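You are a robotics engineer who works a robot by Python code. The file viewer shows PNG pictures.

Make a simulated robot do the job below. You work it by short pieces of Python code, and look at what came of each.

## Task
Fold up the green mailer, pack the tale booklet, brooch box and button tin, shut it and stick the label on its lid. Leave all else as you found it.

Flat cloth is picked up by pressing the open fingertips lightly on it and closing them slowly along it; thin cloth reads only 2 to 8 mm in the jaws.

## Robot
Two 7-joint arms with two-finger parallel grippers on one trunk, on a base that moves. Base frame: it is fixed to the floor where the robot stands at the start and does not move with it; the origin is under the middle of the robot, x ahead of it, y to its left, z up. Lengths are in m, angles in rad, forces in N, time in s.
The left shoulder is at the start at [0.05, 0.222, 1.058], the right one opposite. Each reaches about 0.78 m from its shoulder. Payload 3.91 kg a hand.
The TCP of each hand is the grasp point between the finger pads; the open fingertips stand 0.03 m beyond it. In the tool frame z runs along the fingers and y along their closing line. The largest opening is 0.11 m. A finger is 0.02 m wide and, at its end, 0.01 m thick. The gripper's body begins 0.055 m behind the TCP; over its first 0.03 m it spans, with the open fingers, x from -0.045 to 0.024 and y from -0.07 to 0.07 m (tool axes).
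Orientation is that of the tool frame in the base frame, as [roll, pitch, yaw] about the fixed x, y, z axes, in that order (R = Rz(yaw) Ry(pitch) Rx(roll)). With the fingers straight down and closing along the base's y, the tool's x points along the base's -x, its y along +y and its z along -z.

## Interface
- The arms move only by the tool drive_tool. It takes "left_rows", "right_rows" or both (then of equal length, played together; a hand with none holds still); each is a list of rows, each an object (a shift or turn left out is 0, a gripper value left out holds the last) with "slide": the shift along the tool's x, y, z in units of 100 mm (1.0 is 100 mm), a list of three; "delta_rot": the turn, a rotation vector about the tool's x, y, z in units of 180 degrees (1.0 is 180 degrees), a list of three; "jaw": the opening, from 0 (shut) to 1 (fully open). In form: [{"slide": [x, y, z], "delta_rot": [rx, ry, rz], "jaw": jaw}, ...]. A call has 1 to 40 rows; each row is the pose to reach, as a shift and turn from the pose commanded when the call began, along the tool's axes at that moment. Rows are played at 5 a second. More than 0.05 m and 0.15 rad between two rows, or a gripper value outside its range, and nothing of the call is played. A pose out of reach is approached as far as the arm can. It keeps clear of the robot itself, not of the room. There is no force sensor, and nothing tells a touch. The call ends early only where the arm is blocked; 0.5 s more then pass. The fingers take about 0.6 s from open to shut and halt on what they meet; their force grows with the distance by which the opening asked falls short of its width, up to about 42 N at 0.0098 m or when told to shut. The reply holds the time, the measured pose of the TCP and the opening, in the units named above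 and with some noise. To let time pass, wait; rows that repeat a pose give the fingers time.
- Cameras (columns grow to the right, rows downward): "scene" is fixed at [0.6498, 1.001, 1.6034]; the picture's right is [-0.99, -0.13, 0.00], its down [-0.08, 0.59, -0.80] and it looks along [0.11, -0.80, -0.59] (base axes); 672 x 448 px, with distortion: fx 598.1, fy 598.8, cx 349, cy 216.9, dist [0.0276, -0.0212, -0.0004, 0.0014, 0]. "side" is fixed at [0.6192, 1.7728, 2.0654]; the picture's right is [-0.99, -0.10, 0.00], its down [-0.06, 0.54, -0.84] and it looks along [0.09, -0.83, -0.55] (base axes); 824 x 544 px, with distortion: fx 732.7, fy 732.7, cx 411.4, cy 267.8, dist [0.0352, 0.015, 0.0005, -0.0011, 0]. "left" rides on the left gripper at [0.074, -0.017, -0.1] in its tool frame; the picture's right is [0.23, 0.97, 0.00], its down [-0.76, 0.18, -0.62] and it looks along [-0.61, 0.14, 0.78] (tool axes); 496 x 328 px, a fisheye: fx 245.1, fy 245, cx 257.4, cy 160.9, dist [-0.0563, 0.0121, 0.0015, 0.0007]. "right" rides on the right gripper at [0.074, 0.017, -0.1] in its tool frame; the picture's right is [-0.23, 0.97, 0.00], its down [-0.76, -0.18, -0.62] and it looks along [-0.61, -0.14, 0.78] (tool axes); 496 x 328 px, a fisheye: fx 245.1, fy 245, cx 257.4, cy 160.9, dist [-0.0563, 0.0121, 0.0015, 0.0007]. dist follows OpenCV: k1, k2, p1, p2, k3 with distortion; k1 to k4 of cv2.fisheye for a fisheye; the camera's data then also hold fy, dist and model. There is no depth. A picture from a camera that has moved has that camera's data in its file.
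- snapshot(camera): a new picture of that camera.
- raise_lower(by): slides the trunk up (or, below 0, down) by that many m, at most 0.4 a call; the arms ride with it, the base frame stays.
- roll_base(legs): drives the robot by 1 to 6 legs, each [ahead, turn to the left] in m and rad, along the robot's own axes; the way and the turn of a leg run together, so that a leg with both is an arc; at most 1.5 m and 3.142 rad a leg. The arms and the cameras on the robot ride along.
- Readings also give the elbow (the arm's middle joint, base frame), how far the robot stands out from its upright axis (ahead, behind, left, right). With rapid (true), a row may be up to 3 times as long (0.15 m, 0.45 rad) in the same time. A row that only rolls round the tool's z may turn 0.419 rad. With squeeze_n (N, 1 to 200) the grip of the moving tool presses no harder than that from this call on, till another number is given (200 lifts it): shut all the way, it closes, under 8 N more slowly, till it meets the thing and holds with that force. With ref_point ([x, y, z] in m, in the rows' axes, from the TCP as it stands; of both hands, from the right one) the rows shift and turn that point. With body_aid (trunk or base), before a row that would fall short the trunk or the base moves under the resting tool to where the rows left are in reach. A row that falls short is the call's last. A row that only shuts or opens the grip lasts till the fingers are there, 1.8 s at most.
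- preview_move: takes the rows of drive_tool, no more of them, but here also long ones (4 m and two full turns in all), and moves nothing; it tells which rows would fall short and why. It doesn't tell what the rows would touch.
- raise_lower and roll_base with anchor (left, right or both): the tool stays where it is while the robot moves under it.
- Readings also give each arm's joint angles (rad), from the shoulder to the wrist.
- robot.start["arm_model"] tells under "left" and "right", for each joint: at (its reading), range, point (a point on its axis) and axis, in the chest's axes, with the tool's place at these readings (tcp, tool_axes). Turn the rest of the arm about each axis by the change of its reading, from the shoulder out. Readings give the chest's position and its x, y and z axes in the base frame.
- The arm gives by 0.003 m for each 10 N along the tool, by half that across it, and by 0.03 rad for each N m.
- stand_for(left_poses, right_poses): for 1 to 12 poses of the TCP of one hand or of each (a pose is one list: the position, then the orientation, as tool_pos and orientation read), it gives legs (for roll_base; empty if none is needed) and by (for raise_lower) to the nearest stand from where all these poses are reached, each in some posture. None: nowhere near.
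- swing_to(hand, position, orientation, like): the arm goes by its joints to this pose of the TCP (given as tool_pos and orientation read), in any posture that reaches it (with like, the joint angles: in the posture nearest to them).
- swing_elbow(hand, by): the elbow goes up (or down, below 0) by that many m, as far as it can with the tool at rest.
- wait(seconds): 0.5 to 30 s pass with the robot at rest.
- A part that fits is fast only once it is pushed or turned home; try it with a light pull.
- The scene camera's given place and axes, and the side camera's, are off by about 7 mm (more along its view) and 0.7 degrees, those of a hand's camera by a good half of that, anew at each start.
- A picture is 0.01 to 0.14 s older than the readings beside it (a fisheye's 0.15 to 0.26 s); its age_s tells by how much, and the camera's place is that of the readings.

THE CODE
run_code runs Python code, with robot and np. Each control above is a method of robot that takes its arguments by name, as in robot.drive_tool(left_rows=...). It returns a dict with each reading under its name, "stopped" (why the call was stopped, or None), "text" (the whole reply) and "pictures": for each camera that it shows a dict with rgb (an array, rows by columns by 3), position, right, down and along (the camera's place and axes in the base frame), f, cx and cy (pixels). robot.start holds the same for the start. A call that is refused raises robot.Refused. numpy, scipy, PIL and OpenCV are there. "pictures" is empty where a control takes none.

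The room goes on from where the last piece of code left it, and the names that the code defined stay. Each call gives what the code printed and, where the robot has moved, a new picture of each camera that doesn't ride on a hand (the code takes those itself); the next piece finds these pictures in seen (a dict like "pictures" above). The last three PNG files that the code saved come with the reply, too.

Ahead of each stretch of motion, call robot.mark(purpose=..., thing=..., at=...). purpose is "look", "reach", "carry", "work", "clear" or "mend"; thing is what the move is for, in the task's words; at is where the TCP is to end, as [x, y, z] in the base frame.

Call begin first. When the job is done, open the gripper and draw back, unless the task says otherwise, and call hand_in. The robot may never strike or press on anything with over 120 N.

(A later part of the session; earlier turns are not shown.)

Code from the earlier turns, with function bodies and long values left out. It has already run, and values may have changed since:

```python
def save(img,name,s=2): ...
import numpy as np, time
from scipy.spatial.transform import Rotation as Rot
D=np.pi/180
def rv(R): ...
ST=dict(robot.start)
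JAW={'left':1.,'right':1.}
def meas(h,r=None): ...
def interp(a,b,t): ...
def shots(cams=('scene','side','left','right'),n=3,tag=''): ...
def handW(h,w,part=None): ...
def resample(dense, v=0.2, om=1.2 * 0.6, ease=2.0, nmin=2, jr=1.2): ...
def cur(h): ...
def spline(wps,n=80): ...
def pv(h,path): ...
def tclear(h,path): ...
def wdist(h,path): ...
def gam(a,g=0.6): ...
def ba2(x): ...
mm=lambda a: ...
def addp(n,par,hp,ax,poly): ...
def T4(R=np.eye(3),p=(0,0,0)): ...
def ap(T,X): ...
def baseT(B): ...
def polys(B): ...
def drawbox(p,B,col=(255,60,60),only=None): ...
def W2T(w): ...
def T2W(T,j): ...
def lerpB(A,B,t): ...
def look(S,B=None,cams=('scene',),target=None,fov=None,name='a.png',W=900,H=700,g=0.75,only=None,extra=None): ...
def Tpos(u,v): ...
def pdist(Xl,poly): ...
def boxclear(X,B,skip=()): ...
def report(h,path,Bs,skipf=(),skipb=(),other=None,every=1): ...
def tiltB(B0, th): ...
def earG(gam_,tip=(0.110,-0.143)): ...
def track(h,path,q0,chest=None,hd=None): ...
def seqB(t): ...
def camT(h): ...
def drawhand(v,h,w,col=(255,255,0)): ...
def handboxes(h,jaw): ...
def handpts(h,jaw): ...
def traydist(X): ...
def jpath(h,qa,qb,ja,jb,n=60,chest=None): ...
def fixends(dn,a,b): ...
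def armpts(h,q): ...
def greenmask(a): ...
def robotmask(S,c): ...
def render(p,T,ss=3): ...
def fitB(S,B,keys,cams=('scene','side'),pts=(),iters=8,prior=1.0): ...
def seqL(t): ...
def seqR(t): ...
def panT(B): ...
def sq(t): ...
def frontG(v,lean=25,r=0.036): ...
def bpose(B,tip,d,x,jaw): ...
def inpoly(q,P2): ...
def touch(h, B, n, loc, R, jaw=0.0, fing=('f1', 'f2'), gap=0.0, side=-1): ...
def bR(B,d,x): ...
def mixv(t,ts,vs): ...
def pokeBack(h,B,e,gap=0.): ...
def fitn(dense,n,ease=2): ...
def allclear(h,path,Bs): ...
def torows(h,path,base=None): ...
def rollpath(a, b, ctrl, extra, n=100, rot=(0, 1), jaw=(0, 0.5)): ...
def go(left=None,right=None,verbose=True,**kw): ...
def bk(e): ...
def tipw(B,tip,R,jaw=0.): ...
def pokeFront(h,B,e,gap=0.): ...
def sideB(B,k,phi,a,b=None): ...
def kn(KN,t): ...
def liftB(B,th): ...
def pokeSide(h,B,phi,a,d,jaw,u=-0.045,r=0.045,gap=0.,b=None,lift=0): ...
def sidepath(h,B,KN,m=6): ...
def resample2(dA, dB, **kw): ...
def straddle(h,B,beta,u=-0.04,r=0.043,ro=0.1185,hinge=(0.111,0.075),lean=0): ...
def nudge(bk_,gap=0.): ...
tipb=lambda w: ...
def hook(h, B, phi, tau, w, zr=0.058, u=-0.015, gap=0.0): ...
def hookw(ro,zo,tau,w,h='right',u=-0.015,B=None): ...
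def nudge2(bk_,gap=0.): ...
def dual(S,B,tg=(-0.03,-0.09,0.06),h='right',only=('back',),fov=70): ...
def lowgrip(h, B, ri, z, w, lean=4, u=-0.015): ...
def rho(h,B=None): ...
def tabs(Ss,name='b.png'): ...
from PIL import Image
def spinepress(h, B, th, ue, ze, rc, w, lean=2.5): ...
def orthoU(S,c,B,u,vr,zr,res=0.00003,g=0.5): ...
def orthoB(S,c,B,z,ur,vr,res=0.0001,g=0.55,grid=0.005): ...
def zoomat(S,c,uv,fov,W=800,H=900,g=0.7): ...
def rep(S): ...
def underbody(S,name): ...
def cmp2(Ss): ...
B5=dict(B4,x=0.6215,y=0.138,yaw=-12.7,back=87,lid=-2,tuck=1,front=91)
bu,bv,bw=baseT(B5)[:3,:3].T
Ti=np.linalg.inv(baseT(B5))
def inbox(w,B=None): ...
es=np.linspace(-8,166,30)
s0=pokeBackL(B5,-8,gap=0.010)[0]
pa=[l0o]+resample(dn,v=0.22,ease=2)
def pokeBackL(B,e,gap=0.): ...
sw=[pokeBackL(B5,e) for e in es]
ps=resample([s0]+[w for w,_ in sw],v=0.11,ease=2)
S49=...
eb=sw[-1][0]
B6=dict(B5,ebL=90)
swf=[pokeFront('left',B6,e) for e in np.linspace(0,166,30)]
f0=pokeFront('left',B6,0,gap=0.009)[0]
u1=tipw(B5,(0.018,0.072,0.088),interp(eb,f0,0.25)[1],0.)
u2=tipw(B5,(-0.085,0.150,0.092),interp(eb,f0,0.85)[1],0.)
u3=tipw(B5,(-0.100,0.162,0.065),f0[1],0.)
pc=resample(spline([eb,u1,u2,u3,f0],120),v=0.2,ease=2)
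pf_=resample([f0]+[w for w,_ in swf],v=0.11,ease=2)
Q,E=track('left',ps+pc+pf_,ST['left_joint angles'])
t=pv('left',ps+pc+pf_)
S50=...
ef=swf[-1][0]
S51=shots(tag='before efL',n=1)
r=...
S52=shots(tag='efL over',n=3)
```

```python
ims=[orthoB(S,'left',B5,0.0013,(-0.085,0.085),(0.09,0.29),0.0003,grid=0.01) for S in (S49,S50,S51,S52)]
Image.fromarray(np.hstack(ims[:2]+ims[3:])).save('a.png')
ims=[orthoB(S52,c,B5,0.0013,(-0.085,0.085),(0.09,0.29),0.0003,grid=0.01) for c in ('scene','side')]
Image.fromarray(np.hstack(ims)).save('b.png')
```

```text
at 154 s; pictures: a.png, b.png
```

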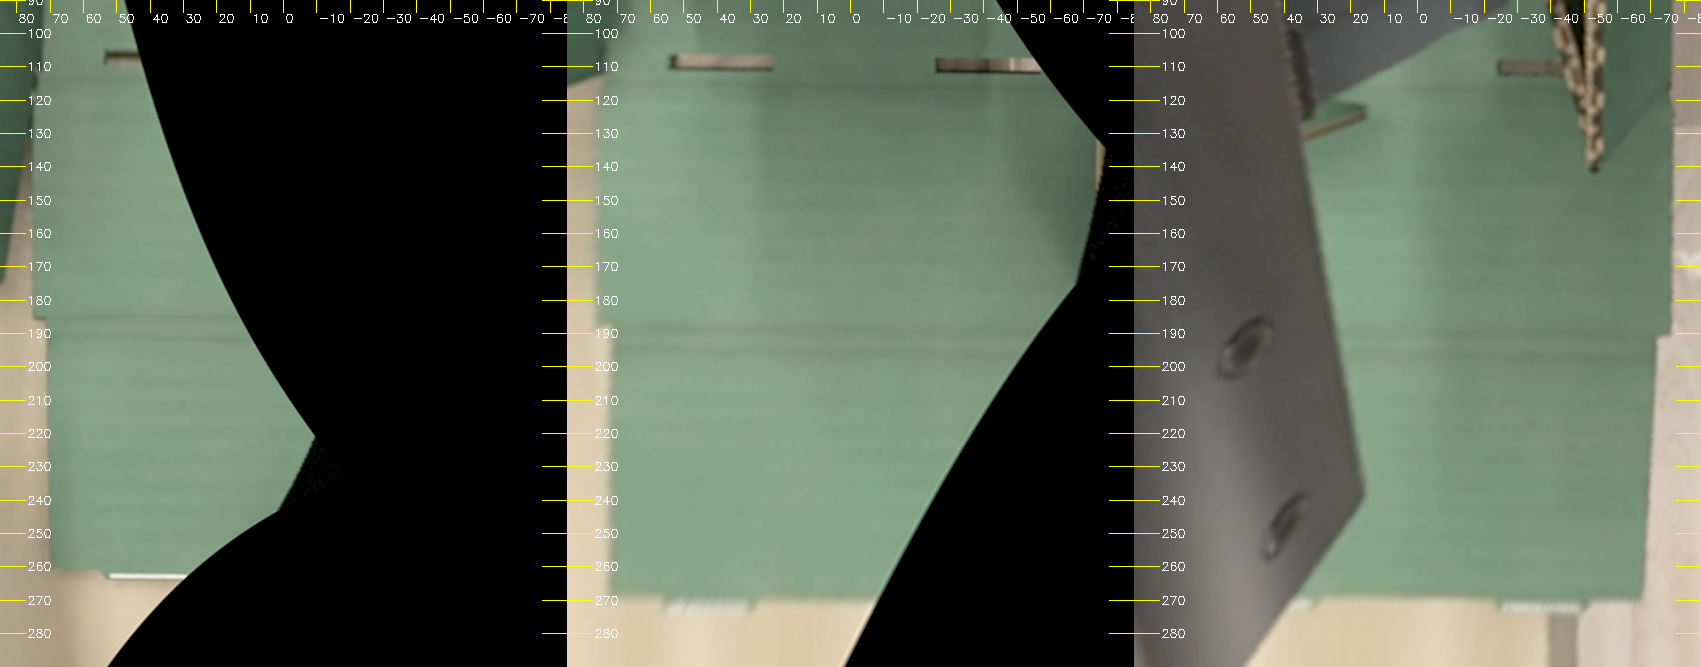

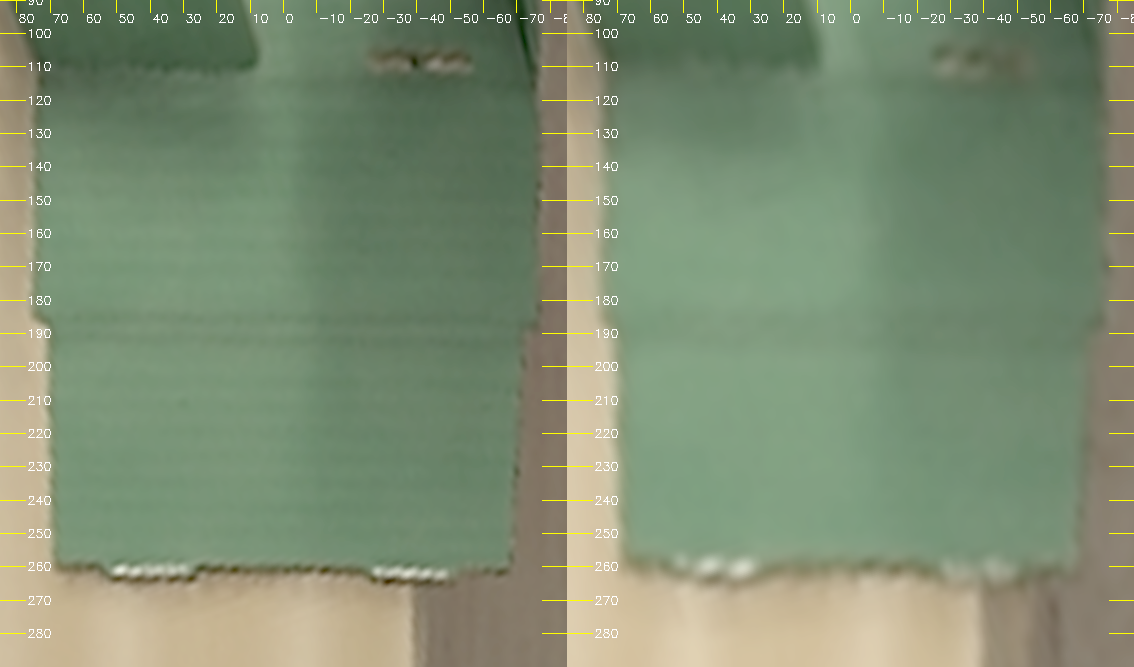

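```python
B7=dict(B6,efL=90)
KL=[(0,0,(-0.36,-0.80,0.46),0,-0.059,0.052,0),(18,3,(-0.28,-0.80,0.52),0,-0.057,0.048,0),(45,9,(-0.12,-0.80,0.59),0,-0.053,0.044,0),(70,16,(-0.03,-0.78,0.63),0.2,-0.049,0.044,0),(90,24,(0,-0.73,0.68),0.47,-0.045,0.045,0),(91,34,(0,-0.57,0.82),0.5,-0.04,0.045,0),(91,45,(-0.03,-0.28,0.96),0.48,-0.035,0.045,0)]
rollL=sidepath('left',B7,KL)
for w,b in rollL[::3]:
    F1=ap(Ti,handW('left',w,('f1',))); hp=handpts('left',w[2]); 
    tips=[(ap(Ti,w[0]+w[1]@np.array([0,s*w[2]*0.055,0.03]))[0]*1e3).round() for s in (1,-1)]
    print(b['outL'],b['spL'],tips, round(boxclear(handW('left',w,('f1',)),b)['outL']*1e3,1))
report('left',[w for w,_ in rollL],[b for _,b in rollL],skipf=('inL','spL','outL'),other=[cur('right')],every=3)
s0L=pokeSide('left',B7,0,0,KL[0][2],0,KL[0][4],KL[0][5],gap=0.006)[0]; print(inbox(s0L))
preL=(s0L[0]+bv*0.040+bw*0.004,s0L[1],0.)
l0=cur('left')
v1=tipw(B5,(-0.050,0.075,0.092),interp(l0,s0L,0.12)[1],0.)
v2=tipw(B5,(-0.060,0.190,0.095),interp(l0,s0L,0.55)[1],0.)
v3=tipw(B5,(-0.064,0.290,0.035),interp(l0,s0L,0.95)[1],0.)
pa=resample(spline([l0,v1,v2,v3,preL,s0L],160),v=0.22,ease=2); print(len(pa))
report('left',pa,B7,other=[cur('right')])
pr1=resample([s0L]+[w for w,_ in rollL],v=0.13,ease=2); print(len(pr1))
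Q,E=track('left',pa+pr1,ST['left_joint angles']); print(Q[::2].round(2),E.max())
t=pv('left',pa+pr1)
```

```text
0.0 0.0 [array([-59., 248., -21.]), array([-59., 248., -21.])] 62.2
9.0 1.5 [array([-58., 247.,   6.]), array([-58., 247.,   6.])] 58.4
18.0 3.0 [array([-57., 241.,  31.]), array([-57., 241.,  31.])] 55.0
31.5 6.0 [array([-55., 223.,  64.]), array([-55., 223.,  64.])] 51.6
45.0 9.0 [array([-53., 199.,  88.]), array([-53., 199.,  88.])] 47.6
57.5 12.5 [array([-51., 178.,  97.]), array([-51., 171., 105.])] 40.3
70.0 16.0 [array([-49., 153.,  97.]), array([-49., 139., 114.])] 28.1
80.0 20.0 [array([-47., 134.,  85.]), array([-47., 110., 113.])] 13.5
90.0 24.0 [array([-45., 120.,  67.]), array([-45.,  84., 105.])] 2.2
90.5 29.0 [array([-43., 119.,  65.]), array([-43.,  78.,  99.])] 1.5
91.0 34.0 [array([-40., 119.,  61.]), array([-40.,  74.,  93.])] 2.5
91.0 39.5 [array([-38., 120.,  62.]), array([-38.,  71.,  85.])] 3.1
91.0 45.0 [array([-35., 120.,  62.]), array([-35.,  69.,  77.])] 3.7
 0 fing base 125 body inL 60 table 11 tray 565 wr 0.55 hand 313
 3 fing base 123 body inL 61 table 10 tray 564 wr 0.54 hand 304
 6 fing efL 118 body inL 61 table 27 tray 557 wr 0.52 hand 292
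 9 fing efL 101 body inL 61 table 58 tray 540 wr 0.50 hand 270
12 fing efL 82 body inL 64 table 82 tray 518 wr 0.47 hand 245
15 fing efL 67 body inL 69 table 90 tray 490 wr 0.45 hand 216
18 fing efL 47 body inL 76 table 90 tray 459 wr 0.44 hand 183
21 fing efL 26 body inL 82 table 79 tray 430 wr 0.42 hand 155
24 fing efL 5 body duL 82 table 61 tray 403 wr 0.41 hand 129
27 fing efL 4 body duL 79 table 59 tray 395 wr 0.40 hand 122
30 fing efL 4 body inL 76 table 56 tray 389 wr 0.38 hand 117
33 fing efL 5 body inL 75 table 58 tray 385 wr 0.36 hand 113
36 fing efL 6 body inL 73 table 60 tray 382 wr 0.34 hand 112
[-59.  248.5 -27.1]
13
 0 fing front 13 body front 49 table 37 tray 355 wr 0.36 hand 79
 1 fing front 12 body duL 75 table 67 tray 368 wr 0.34 hand 85
 2 fing front 21 body lid 85 table 89 tray 394 wr 0.34 hand 114
 3 fing front 20 body duL 93 table 90 tray 426 wr 0.35 hand 154
 4 fing front 38 body duL 102 table 91 tray 465 wr 0.38 hand 192
 5 fing efL 70 body duL 123 table 91 tray 503 wr 0.41 hand 230
 6 fing inL 79 body inL 123 table 85 tray 539 wr 0.45 hand 267
 7 fing inL 62 body inL 126 table 70 tray 573 wr 0.49 hand 302
 8 fing inL 45 body inL 128 table 47 tray 601 wr 0.53 hand 333
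 9 fing inL 27 body inL 112 table 18 tray 607 wr 0.56 hand 343
10 fing inL 22 body inL 91 table 11 tray 605 wr 0.59 hand 351
11 fing inL 9 body inL 65 table 10 tray 575 wr 0.56 hand 324
12 fing inL 1 body inL 57 table 10 tray 565 wr 0.56 hand 315
16
[[ 1.39  1.04 -1.86  1.98  1.57 -1.16  0.66]
 [ 1.46  1.22 -1.78  2.05  1.73 -1.16  0.55]
 [ 1.39  1.44 -1.77  1.88  2.02 -1.08  0.07]
 [ 1.31  1.49 -1.79  1.55  2.42 -1.15 -0.43]
 [ 1.04  1.31 -1.76  1.01  2.83 -1.38 -0.86]
 [ 0.7   0.91 -1.41  0.31  2.83 -1.68 -1.04]
 [ 0.6   1.09 -1.34  0.78  2.83 -1.41 -0.97]
 [ 0.64  1.17 -1.35  0.91  2.79 -1.37 -0.91]
 [ 0.74  1.3  -1.35  1.15  2.67 -1.33 -0.75]
 [ 0.85  1.36 -1.34  1.34  2.53 -1.33 -0.55]
 [ 0.92  1.37 -1.33  1.53  2.41 -1.31 -0.36]
 [ 0.95  1.34 -1.34  1.68  2.3  -1.22 -0.19]
 [ 0.99  1.3  -1.37  1.81  2.05 -1.13  0.04]
 [ 1.07  1.26 -1.41  1.97  1.69 -1.14  0.38]
 [ 1.1   1.22 -1.43  2.04  1.52 -1.19  0.55]] 0.0003061249979151397
preview: every row is in reach
at 154 s; pictures: scene, side
```

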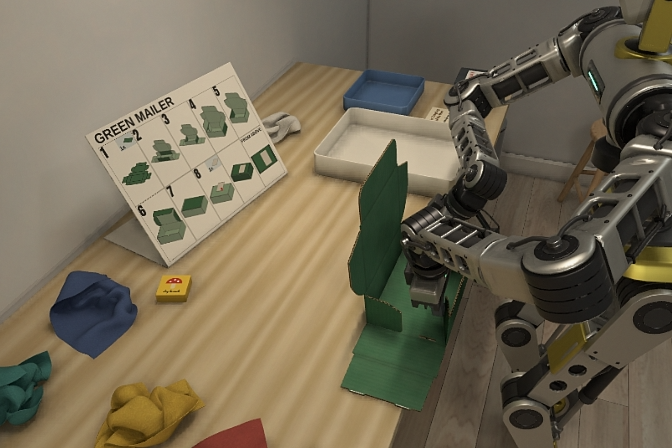

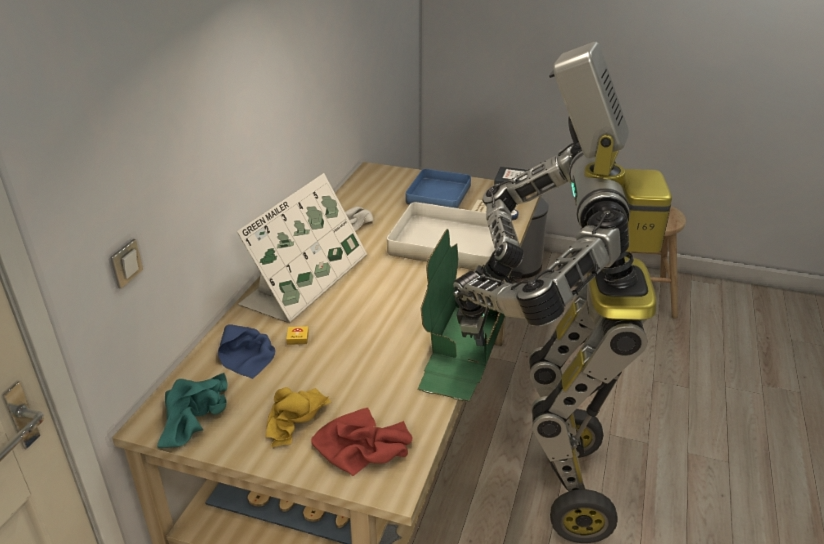

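```python
preL=(s0L[0]+bv*0.032+bw*0.004-bu*0.002,s0L[1],0.)
v3=tipw(B5,(-0.066,0.283,0.035),interp(l0,s0L,0.92)[1],0.)
pa=resample(spline([l0,v1,v2,v3,preL,s0L],160),v=0.19,ease=2); print(len(pa),allclear('left',pa[:-1],B7))
t=pv('left',pa+pr1)
if 'every row is in reach' in t:
    robot.mark(purpose='reach',thing='green mailer: left side flap',at=[float(x) for x in s0L[0]])
    r=go(left=pa)
    S53=shots(tag='under L',n=3)
    look(S53,B7,('scene','side','left'),target=ap(baseT(B5),[-0.01,0.17,0.02])[0],name='a.png',W=650,H=650)
```

```text
14 [  9. 357.  12.]
preview: every row is in reach
left [0.6131 0.4189 0.7679] err mm [-0.2 -0.5 -0.4] deg [0.  0.1 0.1] grip 0.0003 q [ 0.56  1.07 -1.27  0.77  2.79 -1.41 -0.96]
right [0.6173 0.023  0.8329] err mm [-1.2 -0.1  0.2] deg [ 0.1 -0.1 -0.1] grip 0.009 q [ 0.98  0.13 -1.67  1.81  0.45 -1.75  1.9 ]
t 157.6 base [0.2582, 0.0018, -0.005] chest [0.2521, 0.0001, 1.1801] stopped None
at 158 s; pictures: scene, side, a.png
```

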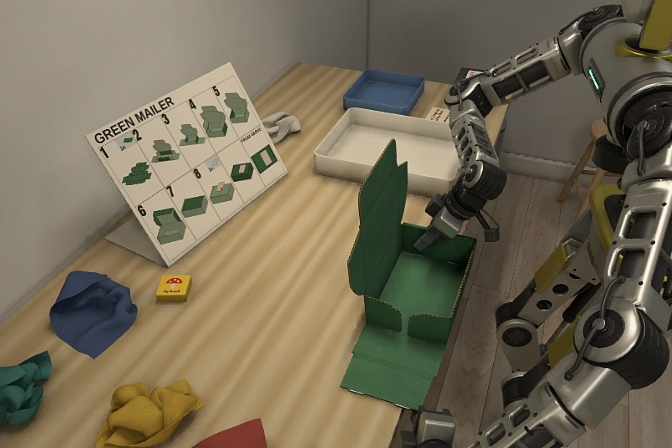

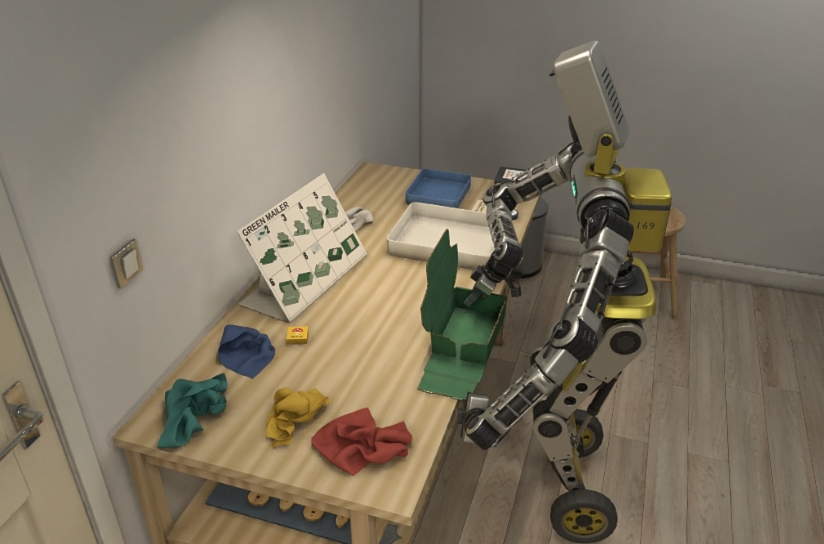

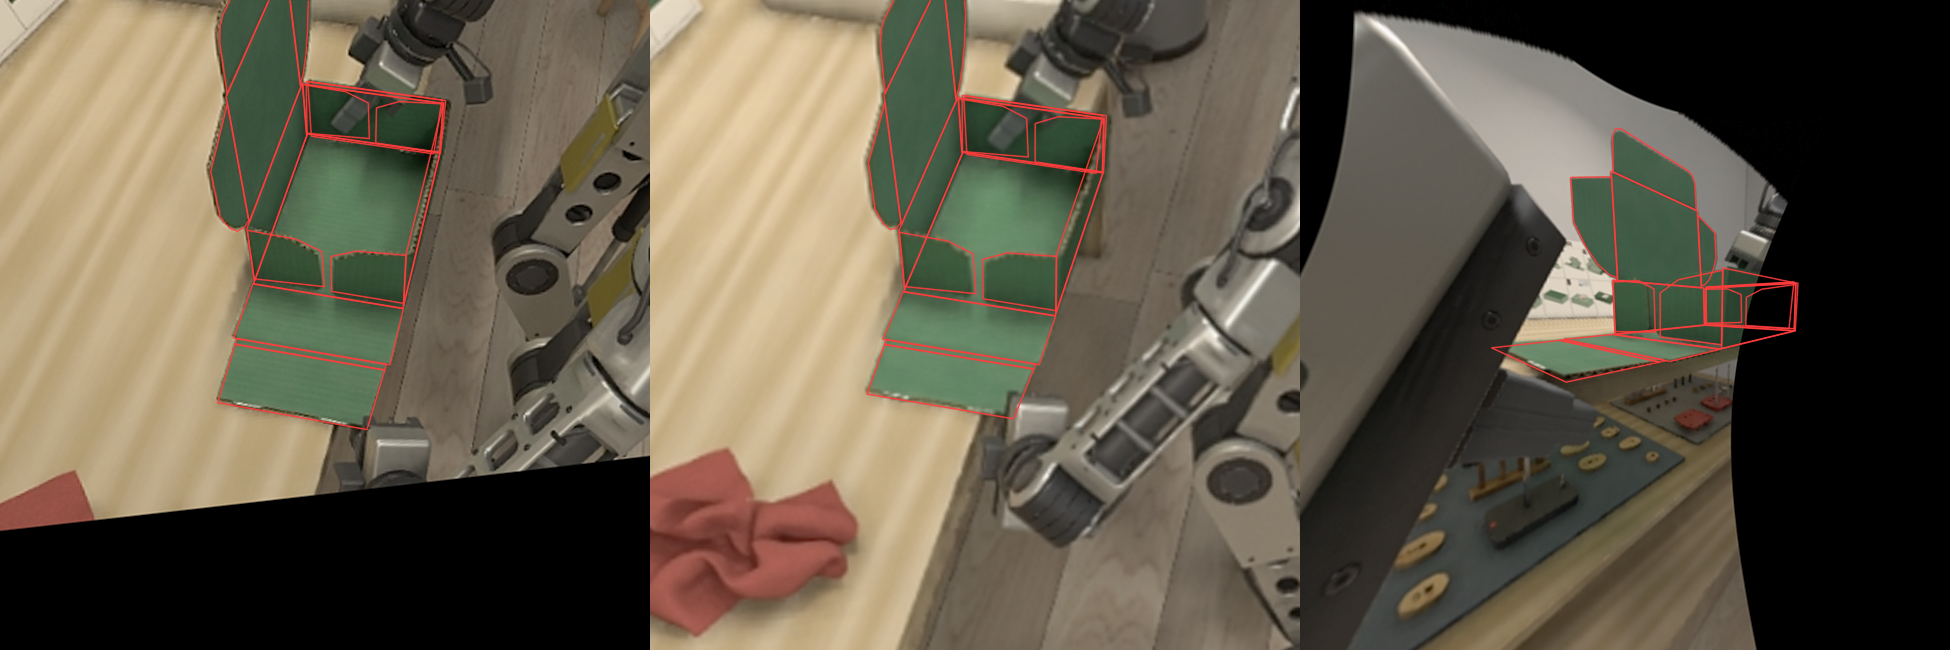

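```python
KL=[(0,0,(-0.36,-0.80,0.46),0,-0.059,0.052,0),(18,3,(-0.26,-0.80,0.52),0,-0.053,0.046,0),(45,9,(-0.10,-0.80,0.59),0,-0.046,0.043,0),(70,16,(-0.03,-0.78,0.63),0.2,-0.043,0.044,0),(90,24,(0,-0.73,0.68),0.47,-0.04,0.045,0),(91,34,(0,-0.57,0.82),0.495,-0.036,0.045,0),(91,45,(-0.03,-0.28,0.96),0.465,-0.03,0.045,0)]
rollL=sidepath('left',B7,KL)
pr1=resample([s0L]+[w for w,_ in rollL[:31]],v=0.12,ease=2); print(len(pr1),tclear('left',pr1))
t=pv('left',pr1)
if 'every row is in reach' in t:
    robot.mark(purpose='work',thing='green mailer: raise the left side wall and roll it in',at=[float(x) for x in pr1[-1][0]])
    r=go(left=pr1)
    S54=shots(tag='L side up',n=3)
    look(S54,rollL[30][1],('scene','side','left'),target=ap(baseT(B5),[-0.01,0.11,0.06])[0],name='a.png',W=650,H=650)
    save(gam(S54['left']['rgb'],0.7),'b.png',2)
```

```text
14 [12 10 13 32 52 69 83 89 91 84 70 60 58 57]
preview: every row is in reach
left [0.611  0.255  0.8826] err mm [-0.2 -1.2 -0.7] deg [-0.5  0.1 -0.1] grip 0.0547 q [ 0.88  1.26 -1.22  1.84  1.92 -1.16  0.15]
right [0.6175 0.0226 0.8328] err mm [-1.  -0.5  0.1] deg [ 0.  -0.  -0.3] grip 0.009 q [ 0.98  0.12 -1.67  1.81  0.46 -1.76  1.9 ]
t 161.1 base [0.2582, 0.0018, -0.005] chest [0.2523, -0.0008, 1.1797] stopped None
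at 161 s; pictures: scene, side, a.png, b.png
```

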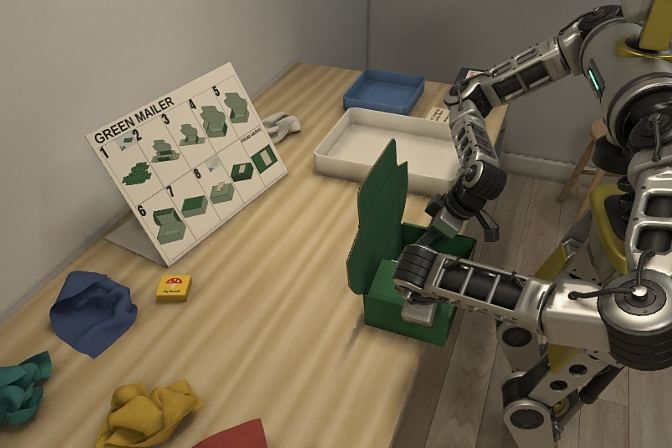

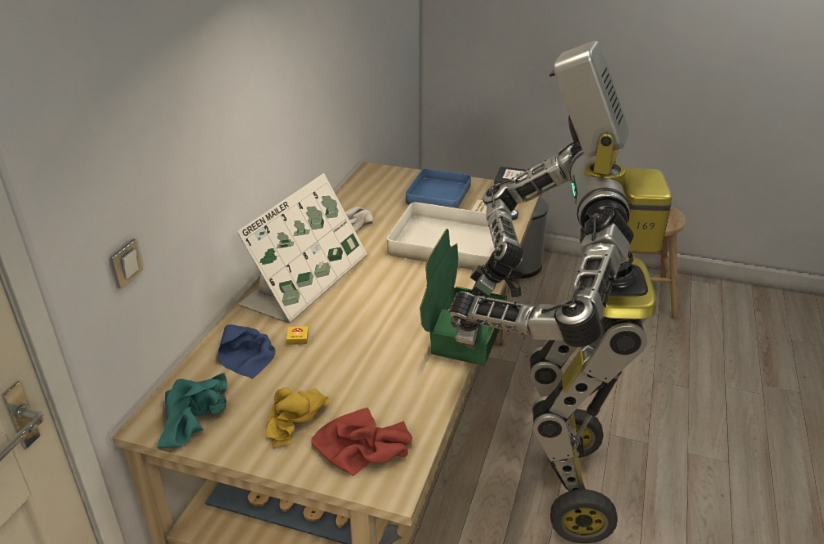

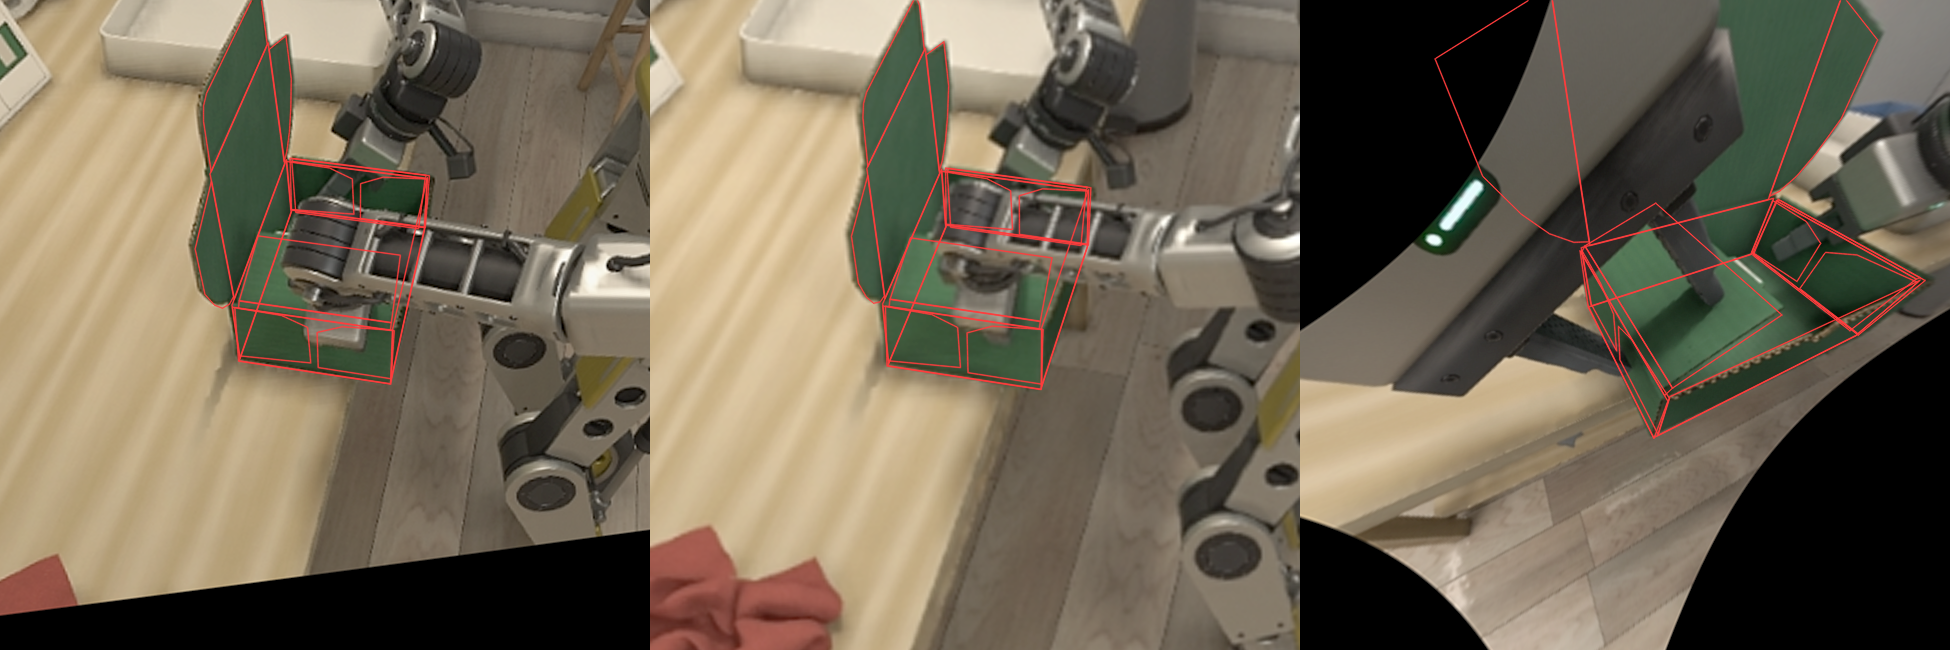

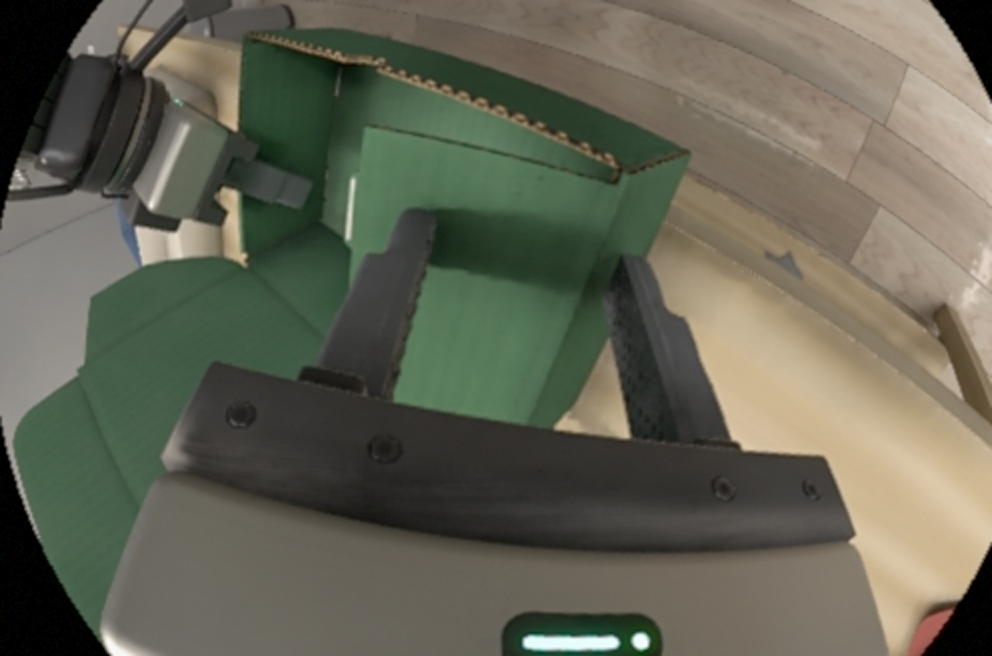

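```python
def straddleT(h,B,beta,tau,th,u,r,ro=0.1175,hinge=(0.1107,0.0755)):
    s=-1 if h=='right' else 1; b=beta*D
    R=bR(B,(-np.sin(th*D),s*np.tan(tau*D)*np.cos(th*D),np.cos(th*D)),(-1,0,0))
    ri=hinge[0]-r*np.cos(b)-0.0013*np.sin(b); z=hinge[1]-r*np.sin(b)+0.0013*np.cos(b)   # contact of the lowest pad corner
    t=tau*D; w=(ro-ri)/np.cos(t)
    if tau<0: w+=(0.072-z)*np.tan(-t)
    zc=z+0.010*np.sin(th*D)-w/2*np.sin(t)
    return tipw(B,(u,s*(ri+w/2*np.cos(t)),zc),R,w/0.11)
KS=[(26,6,11,-0.012,0.044),(38,3,17,0.001,0.045),(50,0.5,23,0.015,0.047),(62,-1,28,0.028,0.050),(74,-2,31,0.039,0.055),(84,-2.5,32,0.045,0.058)]
ws=[straddleT('left',B5,*k) for k in KS]
wL1=spinepress('left',B5,32,-0.018,0.079,0.1133,0.0125,2.5)
for w in [cur('left'),rollL[-1][0]]+ws+[wL1]:
    f=[(ap(Ti,w[0]+w[1]@np.array([0,s*w[2]*0.055,0.03]))[0]*1e3).round(1) for s in (1,-1)]
    print(f,'w',round(w[2]*110,1),'edge',(ap(Ti,w[0]+w[1]@np.array([0.024,0,-0.055]))[0]*1e3).round(1))
dn=[w for w,_ in rollL[30:]]+spline([rollL[-1][0]]+ws+[wL1],80)[1:]
pr2=resample(dn,v=0.07,om=0.5,ease=2,jr=0.2); print(len(pr2),[round(w[2]*110) for w in pr2])
B8=dict(B7,outL=90,spL=60,inL=120)
report('left',pr2,B8,skipf=('inL','spL','outL','ebL','efL'),other=[cur('right')],every=2)
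Q,E=track('left',pr2,ST['left_joint angles']); print(Q[::2].round(2),E.max())
t=pv('left',pr2)
```

```text
[array([-36. , 118.3,  61.6]), array([-36. ,  73.6,  92.7])] w 54.4 edge [-60.  144.4 146.9]
[array([-30. , 118.8,  62.5]), array([-30. ,  69.7,  76.9])] w 51.2 edge [-56.5 117.9 150.6]
[array([-12. , 117.5,  54.4]), array([-12. ,  70.6,  59.3])] w 47.2 edge [-51.7 102.3 135.3]
[array([  1. , 117.5,  49.5]), array([ 1. , 74.4, 51.7])] w 43.1 edge [-46.8  99.9 124.8]
[array([ 15. , 117.5,  43.9]), array([15. , 79.5, 44.2])] w 38.0 edge [-40.3  99.1 112.9]
[array([ 28. , 118.2,  37.2]), array([28. , 86.1, 36.7])] w 32.1 edge [-33.1 101.  100.7]
[array([ 39. , 119.2,  29. ]), array([39. , 94.3, 28.1])] w 24.9 edge [-25.3 104.6  89.1]
[array([ 45. , 119.9,  24. ]), array([ 45. , 103.3,  23.3])] w 16.5 edge [-20.4 109.   83. ]
[array([ 47.4, 122.1,  19.9]), array([ 47.4, 109.6,  19.4])] w 12.5 edge [-18.  113.3  79. ]
16 [54, 53, 52, 51, 50, 48, 46, 43, 39, 34, 30, 26, 21, 17, 14, 13]
 0 fing front 26 body duL 72 table 57 tray 388 wr 0.38 hand 116
 2 fing front 29 body duL 71 table 59 tray 384 wr 0.36 hand 113
 4 fing front 36 body duL 69 table 58 tray 381 wr 0.34 hand 108
 6 fing front 47 body spL 57 table 51 tray 373 wr 0.32 hand 94
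 8 fing base 39 body spL 39 table 42 tray 366 wr 0.31 hand 90
10 fing base 27 body spL 22 table 30 tray 365 wr 0.32 hand 92
12 fing base 18 body spL 11 table 21 tray 369 wr 0.33 hand 95
14 fing base 13 body spL 5 table 16 tray 374 wr 0.34 hand 100
15 fing base 12 body spL 4 table 15 tray 375 wr 0.34 hand 101
[[ 0.89  1.25 -1.23  1.85  1.88 -1.16  0.18]
 [ 0.94  1.23 -1.25  1.95  1.65 -1.19  0.39]
 [ 0.96  1.19 -1.29  2.05  1.39 -1.22  0.6 ]
 [ 0.94  1.15 -1.32  2.13  1.1  -1.2   0.78]
 [ 0.87  1.14 -1.34  2.15  0.8  -1.12  0.9 ]
 [ 0.82  1.12 -1.36  2.13  0.61 -1.04  0.97]
 [ 0.79  1.11 -1.36  2.09  0.53 -1.    0.99]
 [ 0.79  1.1  -1.36  2.06  0.52 -0.97  0.98]] 1.7883272501623383e-05
preview: every row is in reach
at 161 s; pictures: scene, side
```

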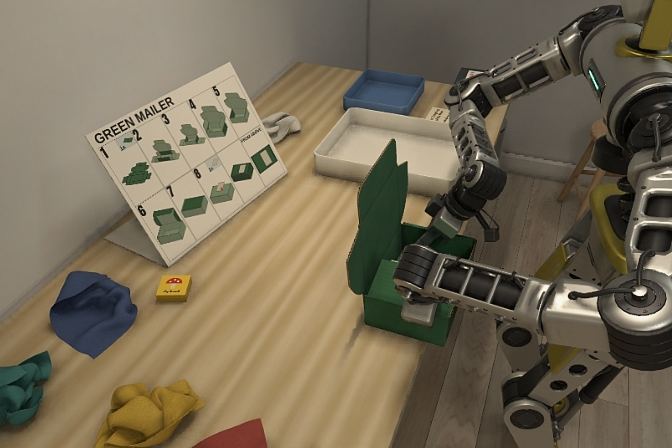

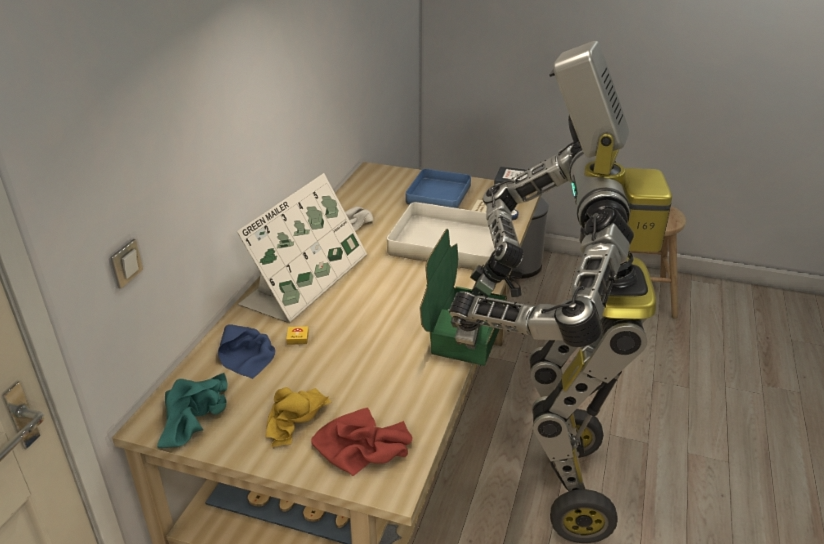

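```python
def qjaw(path,j0,step=0.0032/0.11):
    out=[]; j=j0; jf=path[-1][2]
    for i,w in enumerate(path):
        nx=path[min(i+1,len(path)-1)][2]; tgt=(w[2]+nx)/2
        if abs(tgt-j)>=step: j=tgt if abs(tgt-jf)>=step else jf
        out.append((w[0],w[1],j))
    out[-1]=(out[-1][0],out[-1][1],jf)
    return out
pr2q=qjaw(pr2,JAW['left']); print([round(w[2]*110,1) for w in pr2q])
robot.mark(purpose='work',thing='green mailer: roll the left inner wall down over the ears',at=[float(x) for x in wL1[0]])
r=go(left=pr2q)
S55=shots(tag='L rolled',n=5)
def repL(S):
    p,R=meas('left',S['st']); print('tip',(ap(Ti,p+0.03*R[:,2])*1e3).round(1),'edge',(ap(Ti,p+R@np.array([0.024,0,-0.055]))*1e3).round(1),'grip',S['st']['left_grip_width'])
repL(S55)
def cmpL(Ss):
    Image.fromarray(np.hstack([orthoU(S,'left',B5,-0.071,(-0.122,-0.098),(0.058,0.086),0.00004) for S in Ss])).save('a.png')
    Image.fromarray(np.vstack([np.hstack([orthoB(S,'left',B5,0.0013,(-0.04,0.07),(0.090,0.125),0.00015),orthoB(S,'right',B5,0.0013,(0.0,0.08),(0.090,0.125),0.00015)]) for S in Ss])).save('b.png')
cmpL([S55]); save(gam(S55['left']['rgb'],0.55),'c.png',3)
```

```text
[np.float64(54.4), np.float64(54.4), np.float64(54.4), np.float64(50.7), np.float64(50.7), np.float64(47.3), np.float64(47.3), np.float64(40.7), np.float64(36.3), np.float64(32.0), np.float64(27.7), np.float64(23.3), np.float64(19.0), np.float64(12.5), np.float64(12.5), np.float64(12.5)]
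left [0.6697 0.2361 0.8441] err mm [-7.7 -7.  17.5] deg [-2.3  0.6 -1.8] grip 0.0182 q [ 0.84  1.14 -1.39  2.1   0.6  -0.93  0.96]
right [0.6192 0.0196 0.8317] err mm [ 0.7 -3.5 -1. ] deg [-0.8  0.3 -2.2] grip 0.0099 q [ 0.98  0.12 -1.66  1.78  0.47 -1.78  1.91]
t 164.7 base [0.2581, 0.0017, -0.005] chest [0.2497, -0.002, 1.1776] stopped None
tip [[ 41.3 105.9  37.2]] edge [[-24.  107.7  96.5]] grip 0.0182
at 165 s; pictures: scene, side, a.png, b.png, c.png
```

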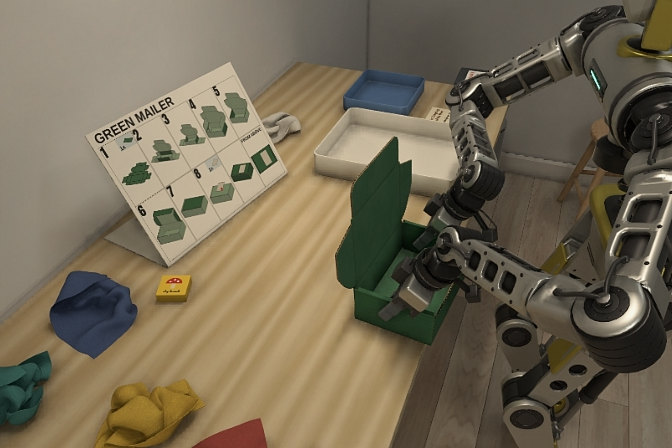

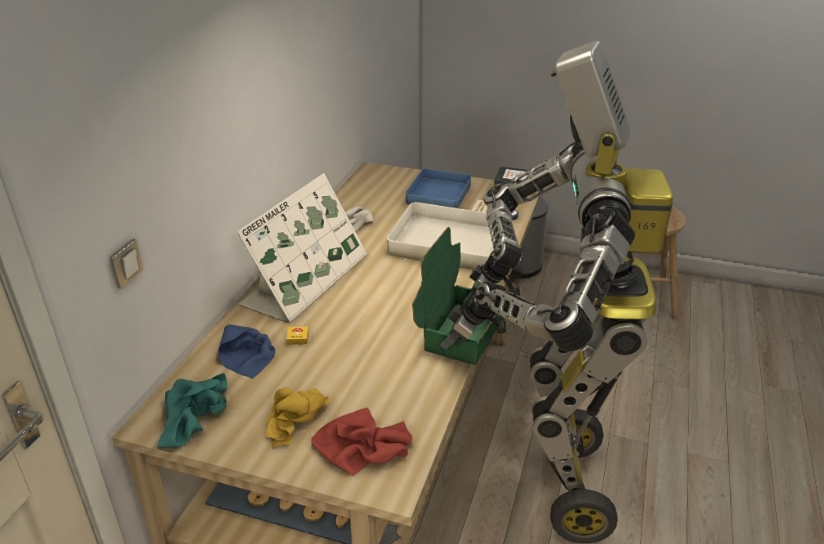

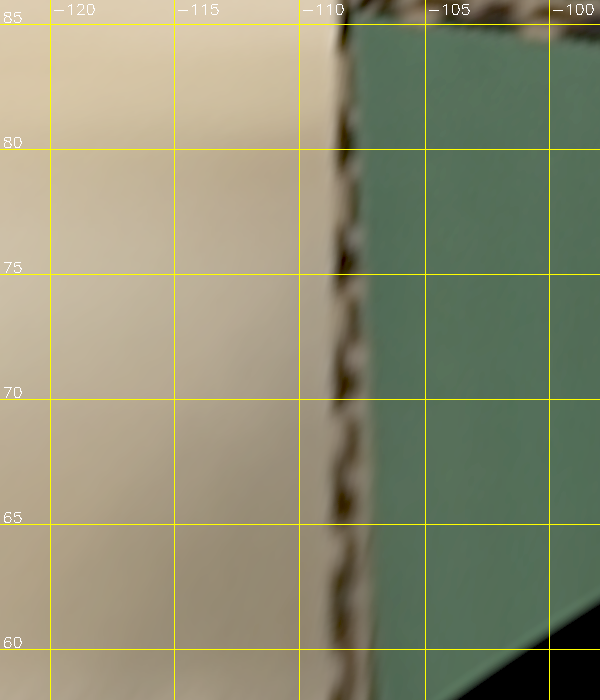

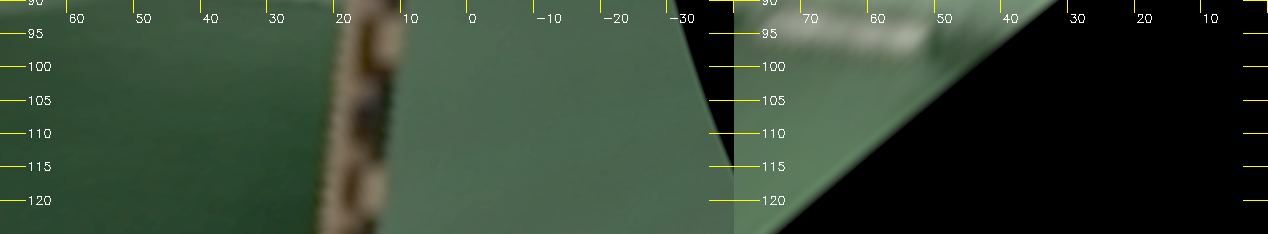

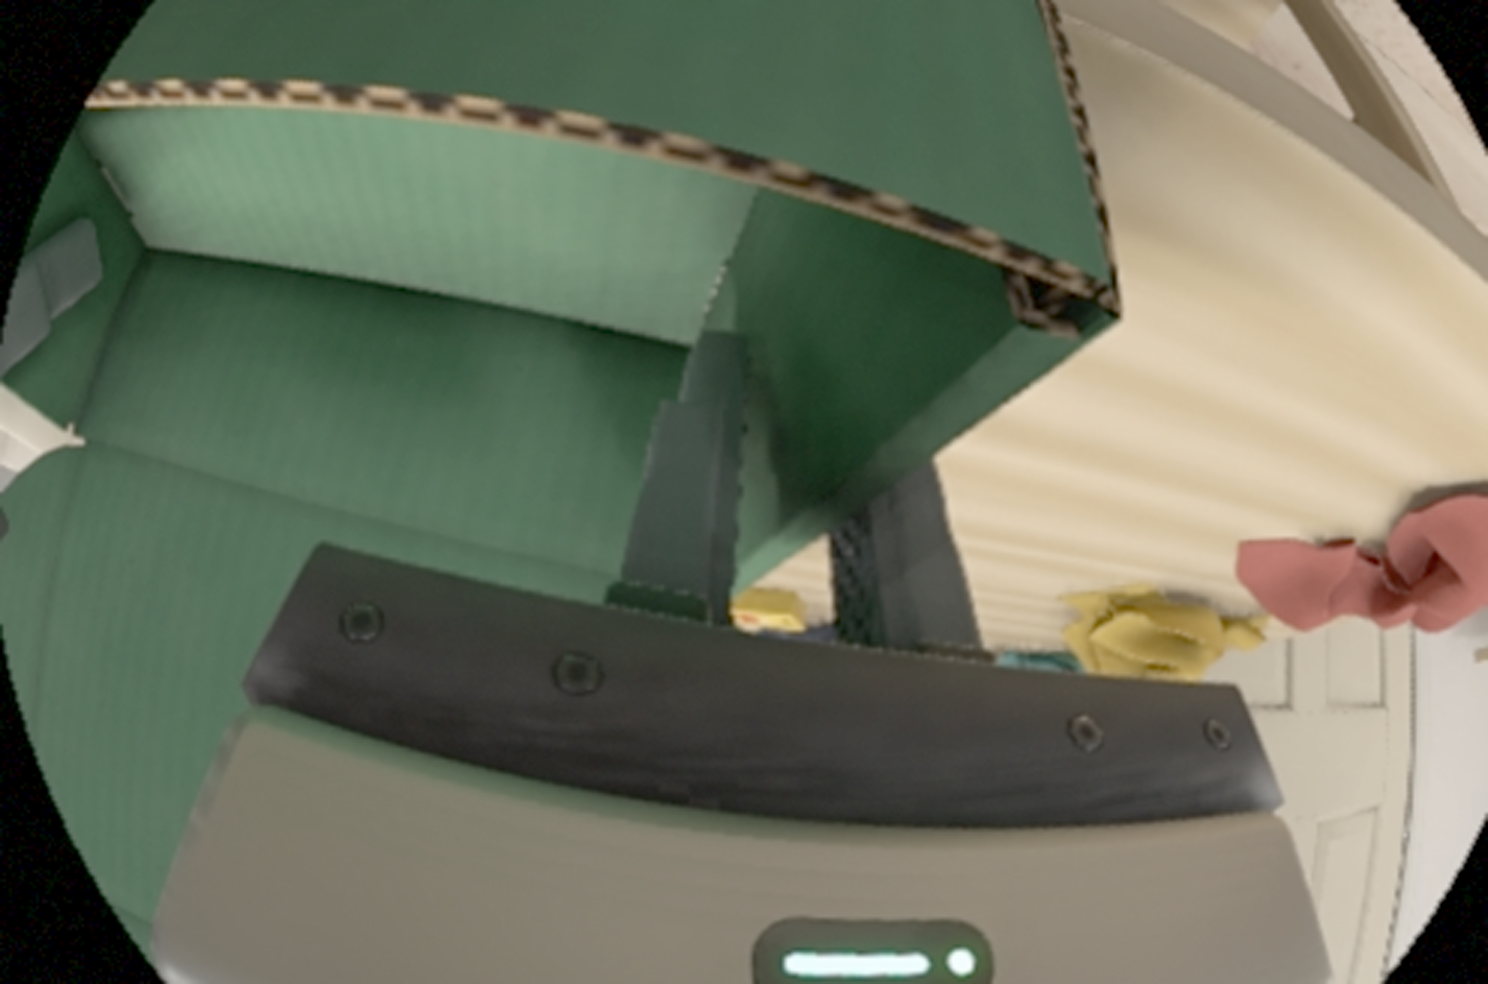

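```python
w0=cur('left'); pm,Rm_=meas('left')
Rn=Rot.from_rotvec(0.5*rv(w0[1]@Rm_.T)).as_matrix()@Rm_
w1=(pm+np.array([0,0,-0.001])+bu*0.003,Rn,0.031/0.11)
robot.mark(purpose='mend',thing='green mailer: take the load off the stuck left wall',at=[float(x) for x in w1[0]])
a=interp(w0,w1,0.6)
r=go(left=[(a[0],a[1],w0[2]),(w1[0],w1[1],0.022/0.11),w1])
S56=shots(tag='L unloaded',n=5); repL(S56); rep(S56)
B9=fitB(S56,dict(B7,outL=90,spL=75,inL=85,yaw=-16,x=0.628),['x','y','yaw','back','outL','front'])
look(S56,B9,('scene','side','left'),target=ap(baseT(B9),[-0.0,0.08,0.06])[0],name='a.png',W=650,H=650)
save(gam(S56['left']['rgb'],0.55),'b.png',3); save(gam(S56['right']['rgb'],0.55),'c.png',2)
```

```text
left [0.6717 0.2352 0.8431] err mm [-0.9 -0.2  0. ] deg [-0.3  0.1 -0.1] grip 0.0309 q [ 0.83  1.13 -1.38  2.11  0.57 -0.98  0.98]
right [0.6172 0.024  0.8315] err mm [-1.3  0.9 -1.2] deg [ 0.2  0.2 -0.2] grip 0.0091 q [ 0.98  0.12 -1.67  1.81  0.46 -1.76  1.9 ]
t 166.1 base [0.2582, 0.0018, -0.005] chest [0.2529, -0.0002, 1.1776] stopped None
tip [[ 43.5 106.   36.1]] edge [[-21.9 106.1  95.6]] grip 0.0309
tip [[  36.2 -112.5   24.2]] edge [[ -27.9 -111.4   85. ]] grip 0.0091
{'x': (0.6233, 0.0003), 'y': (0.1361, 0.0003), 'yaw': (-12.9, 0.1), 'back': (88.4, 0.1), 'outL': (90.5, 4.1), 'front': (89.2, 11.5)}
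at 166 s; pictures: scene, side, a.png, b.png, c.png
```

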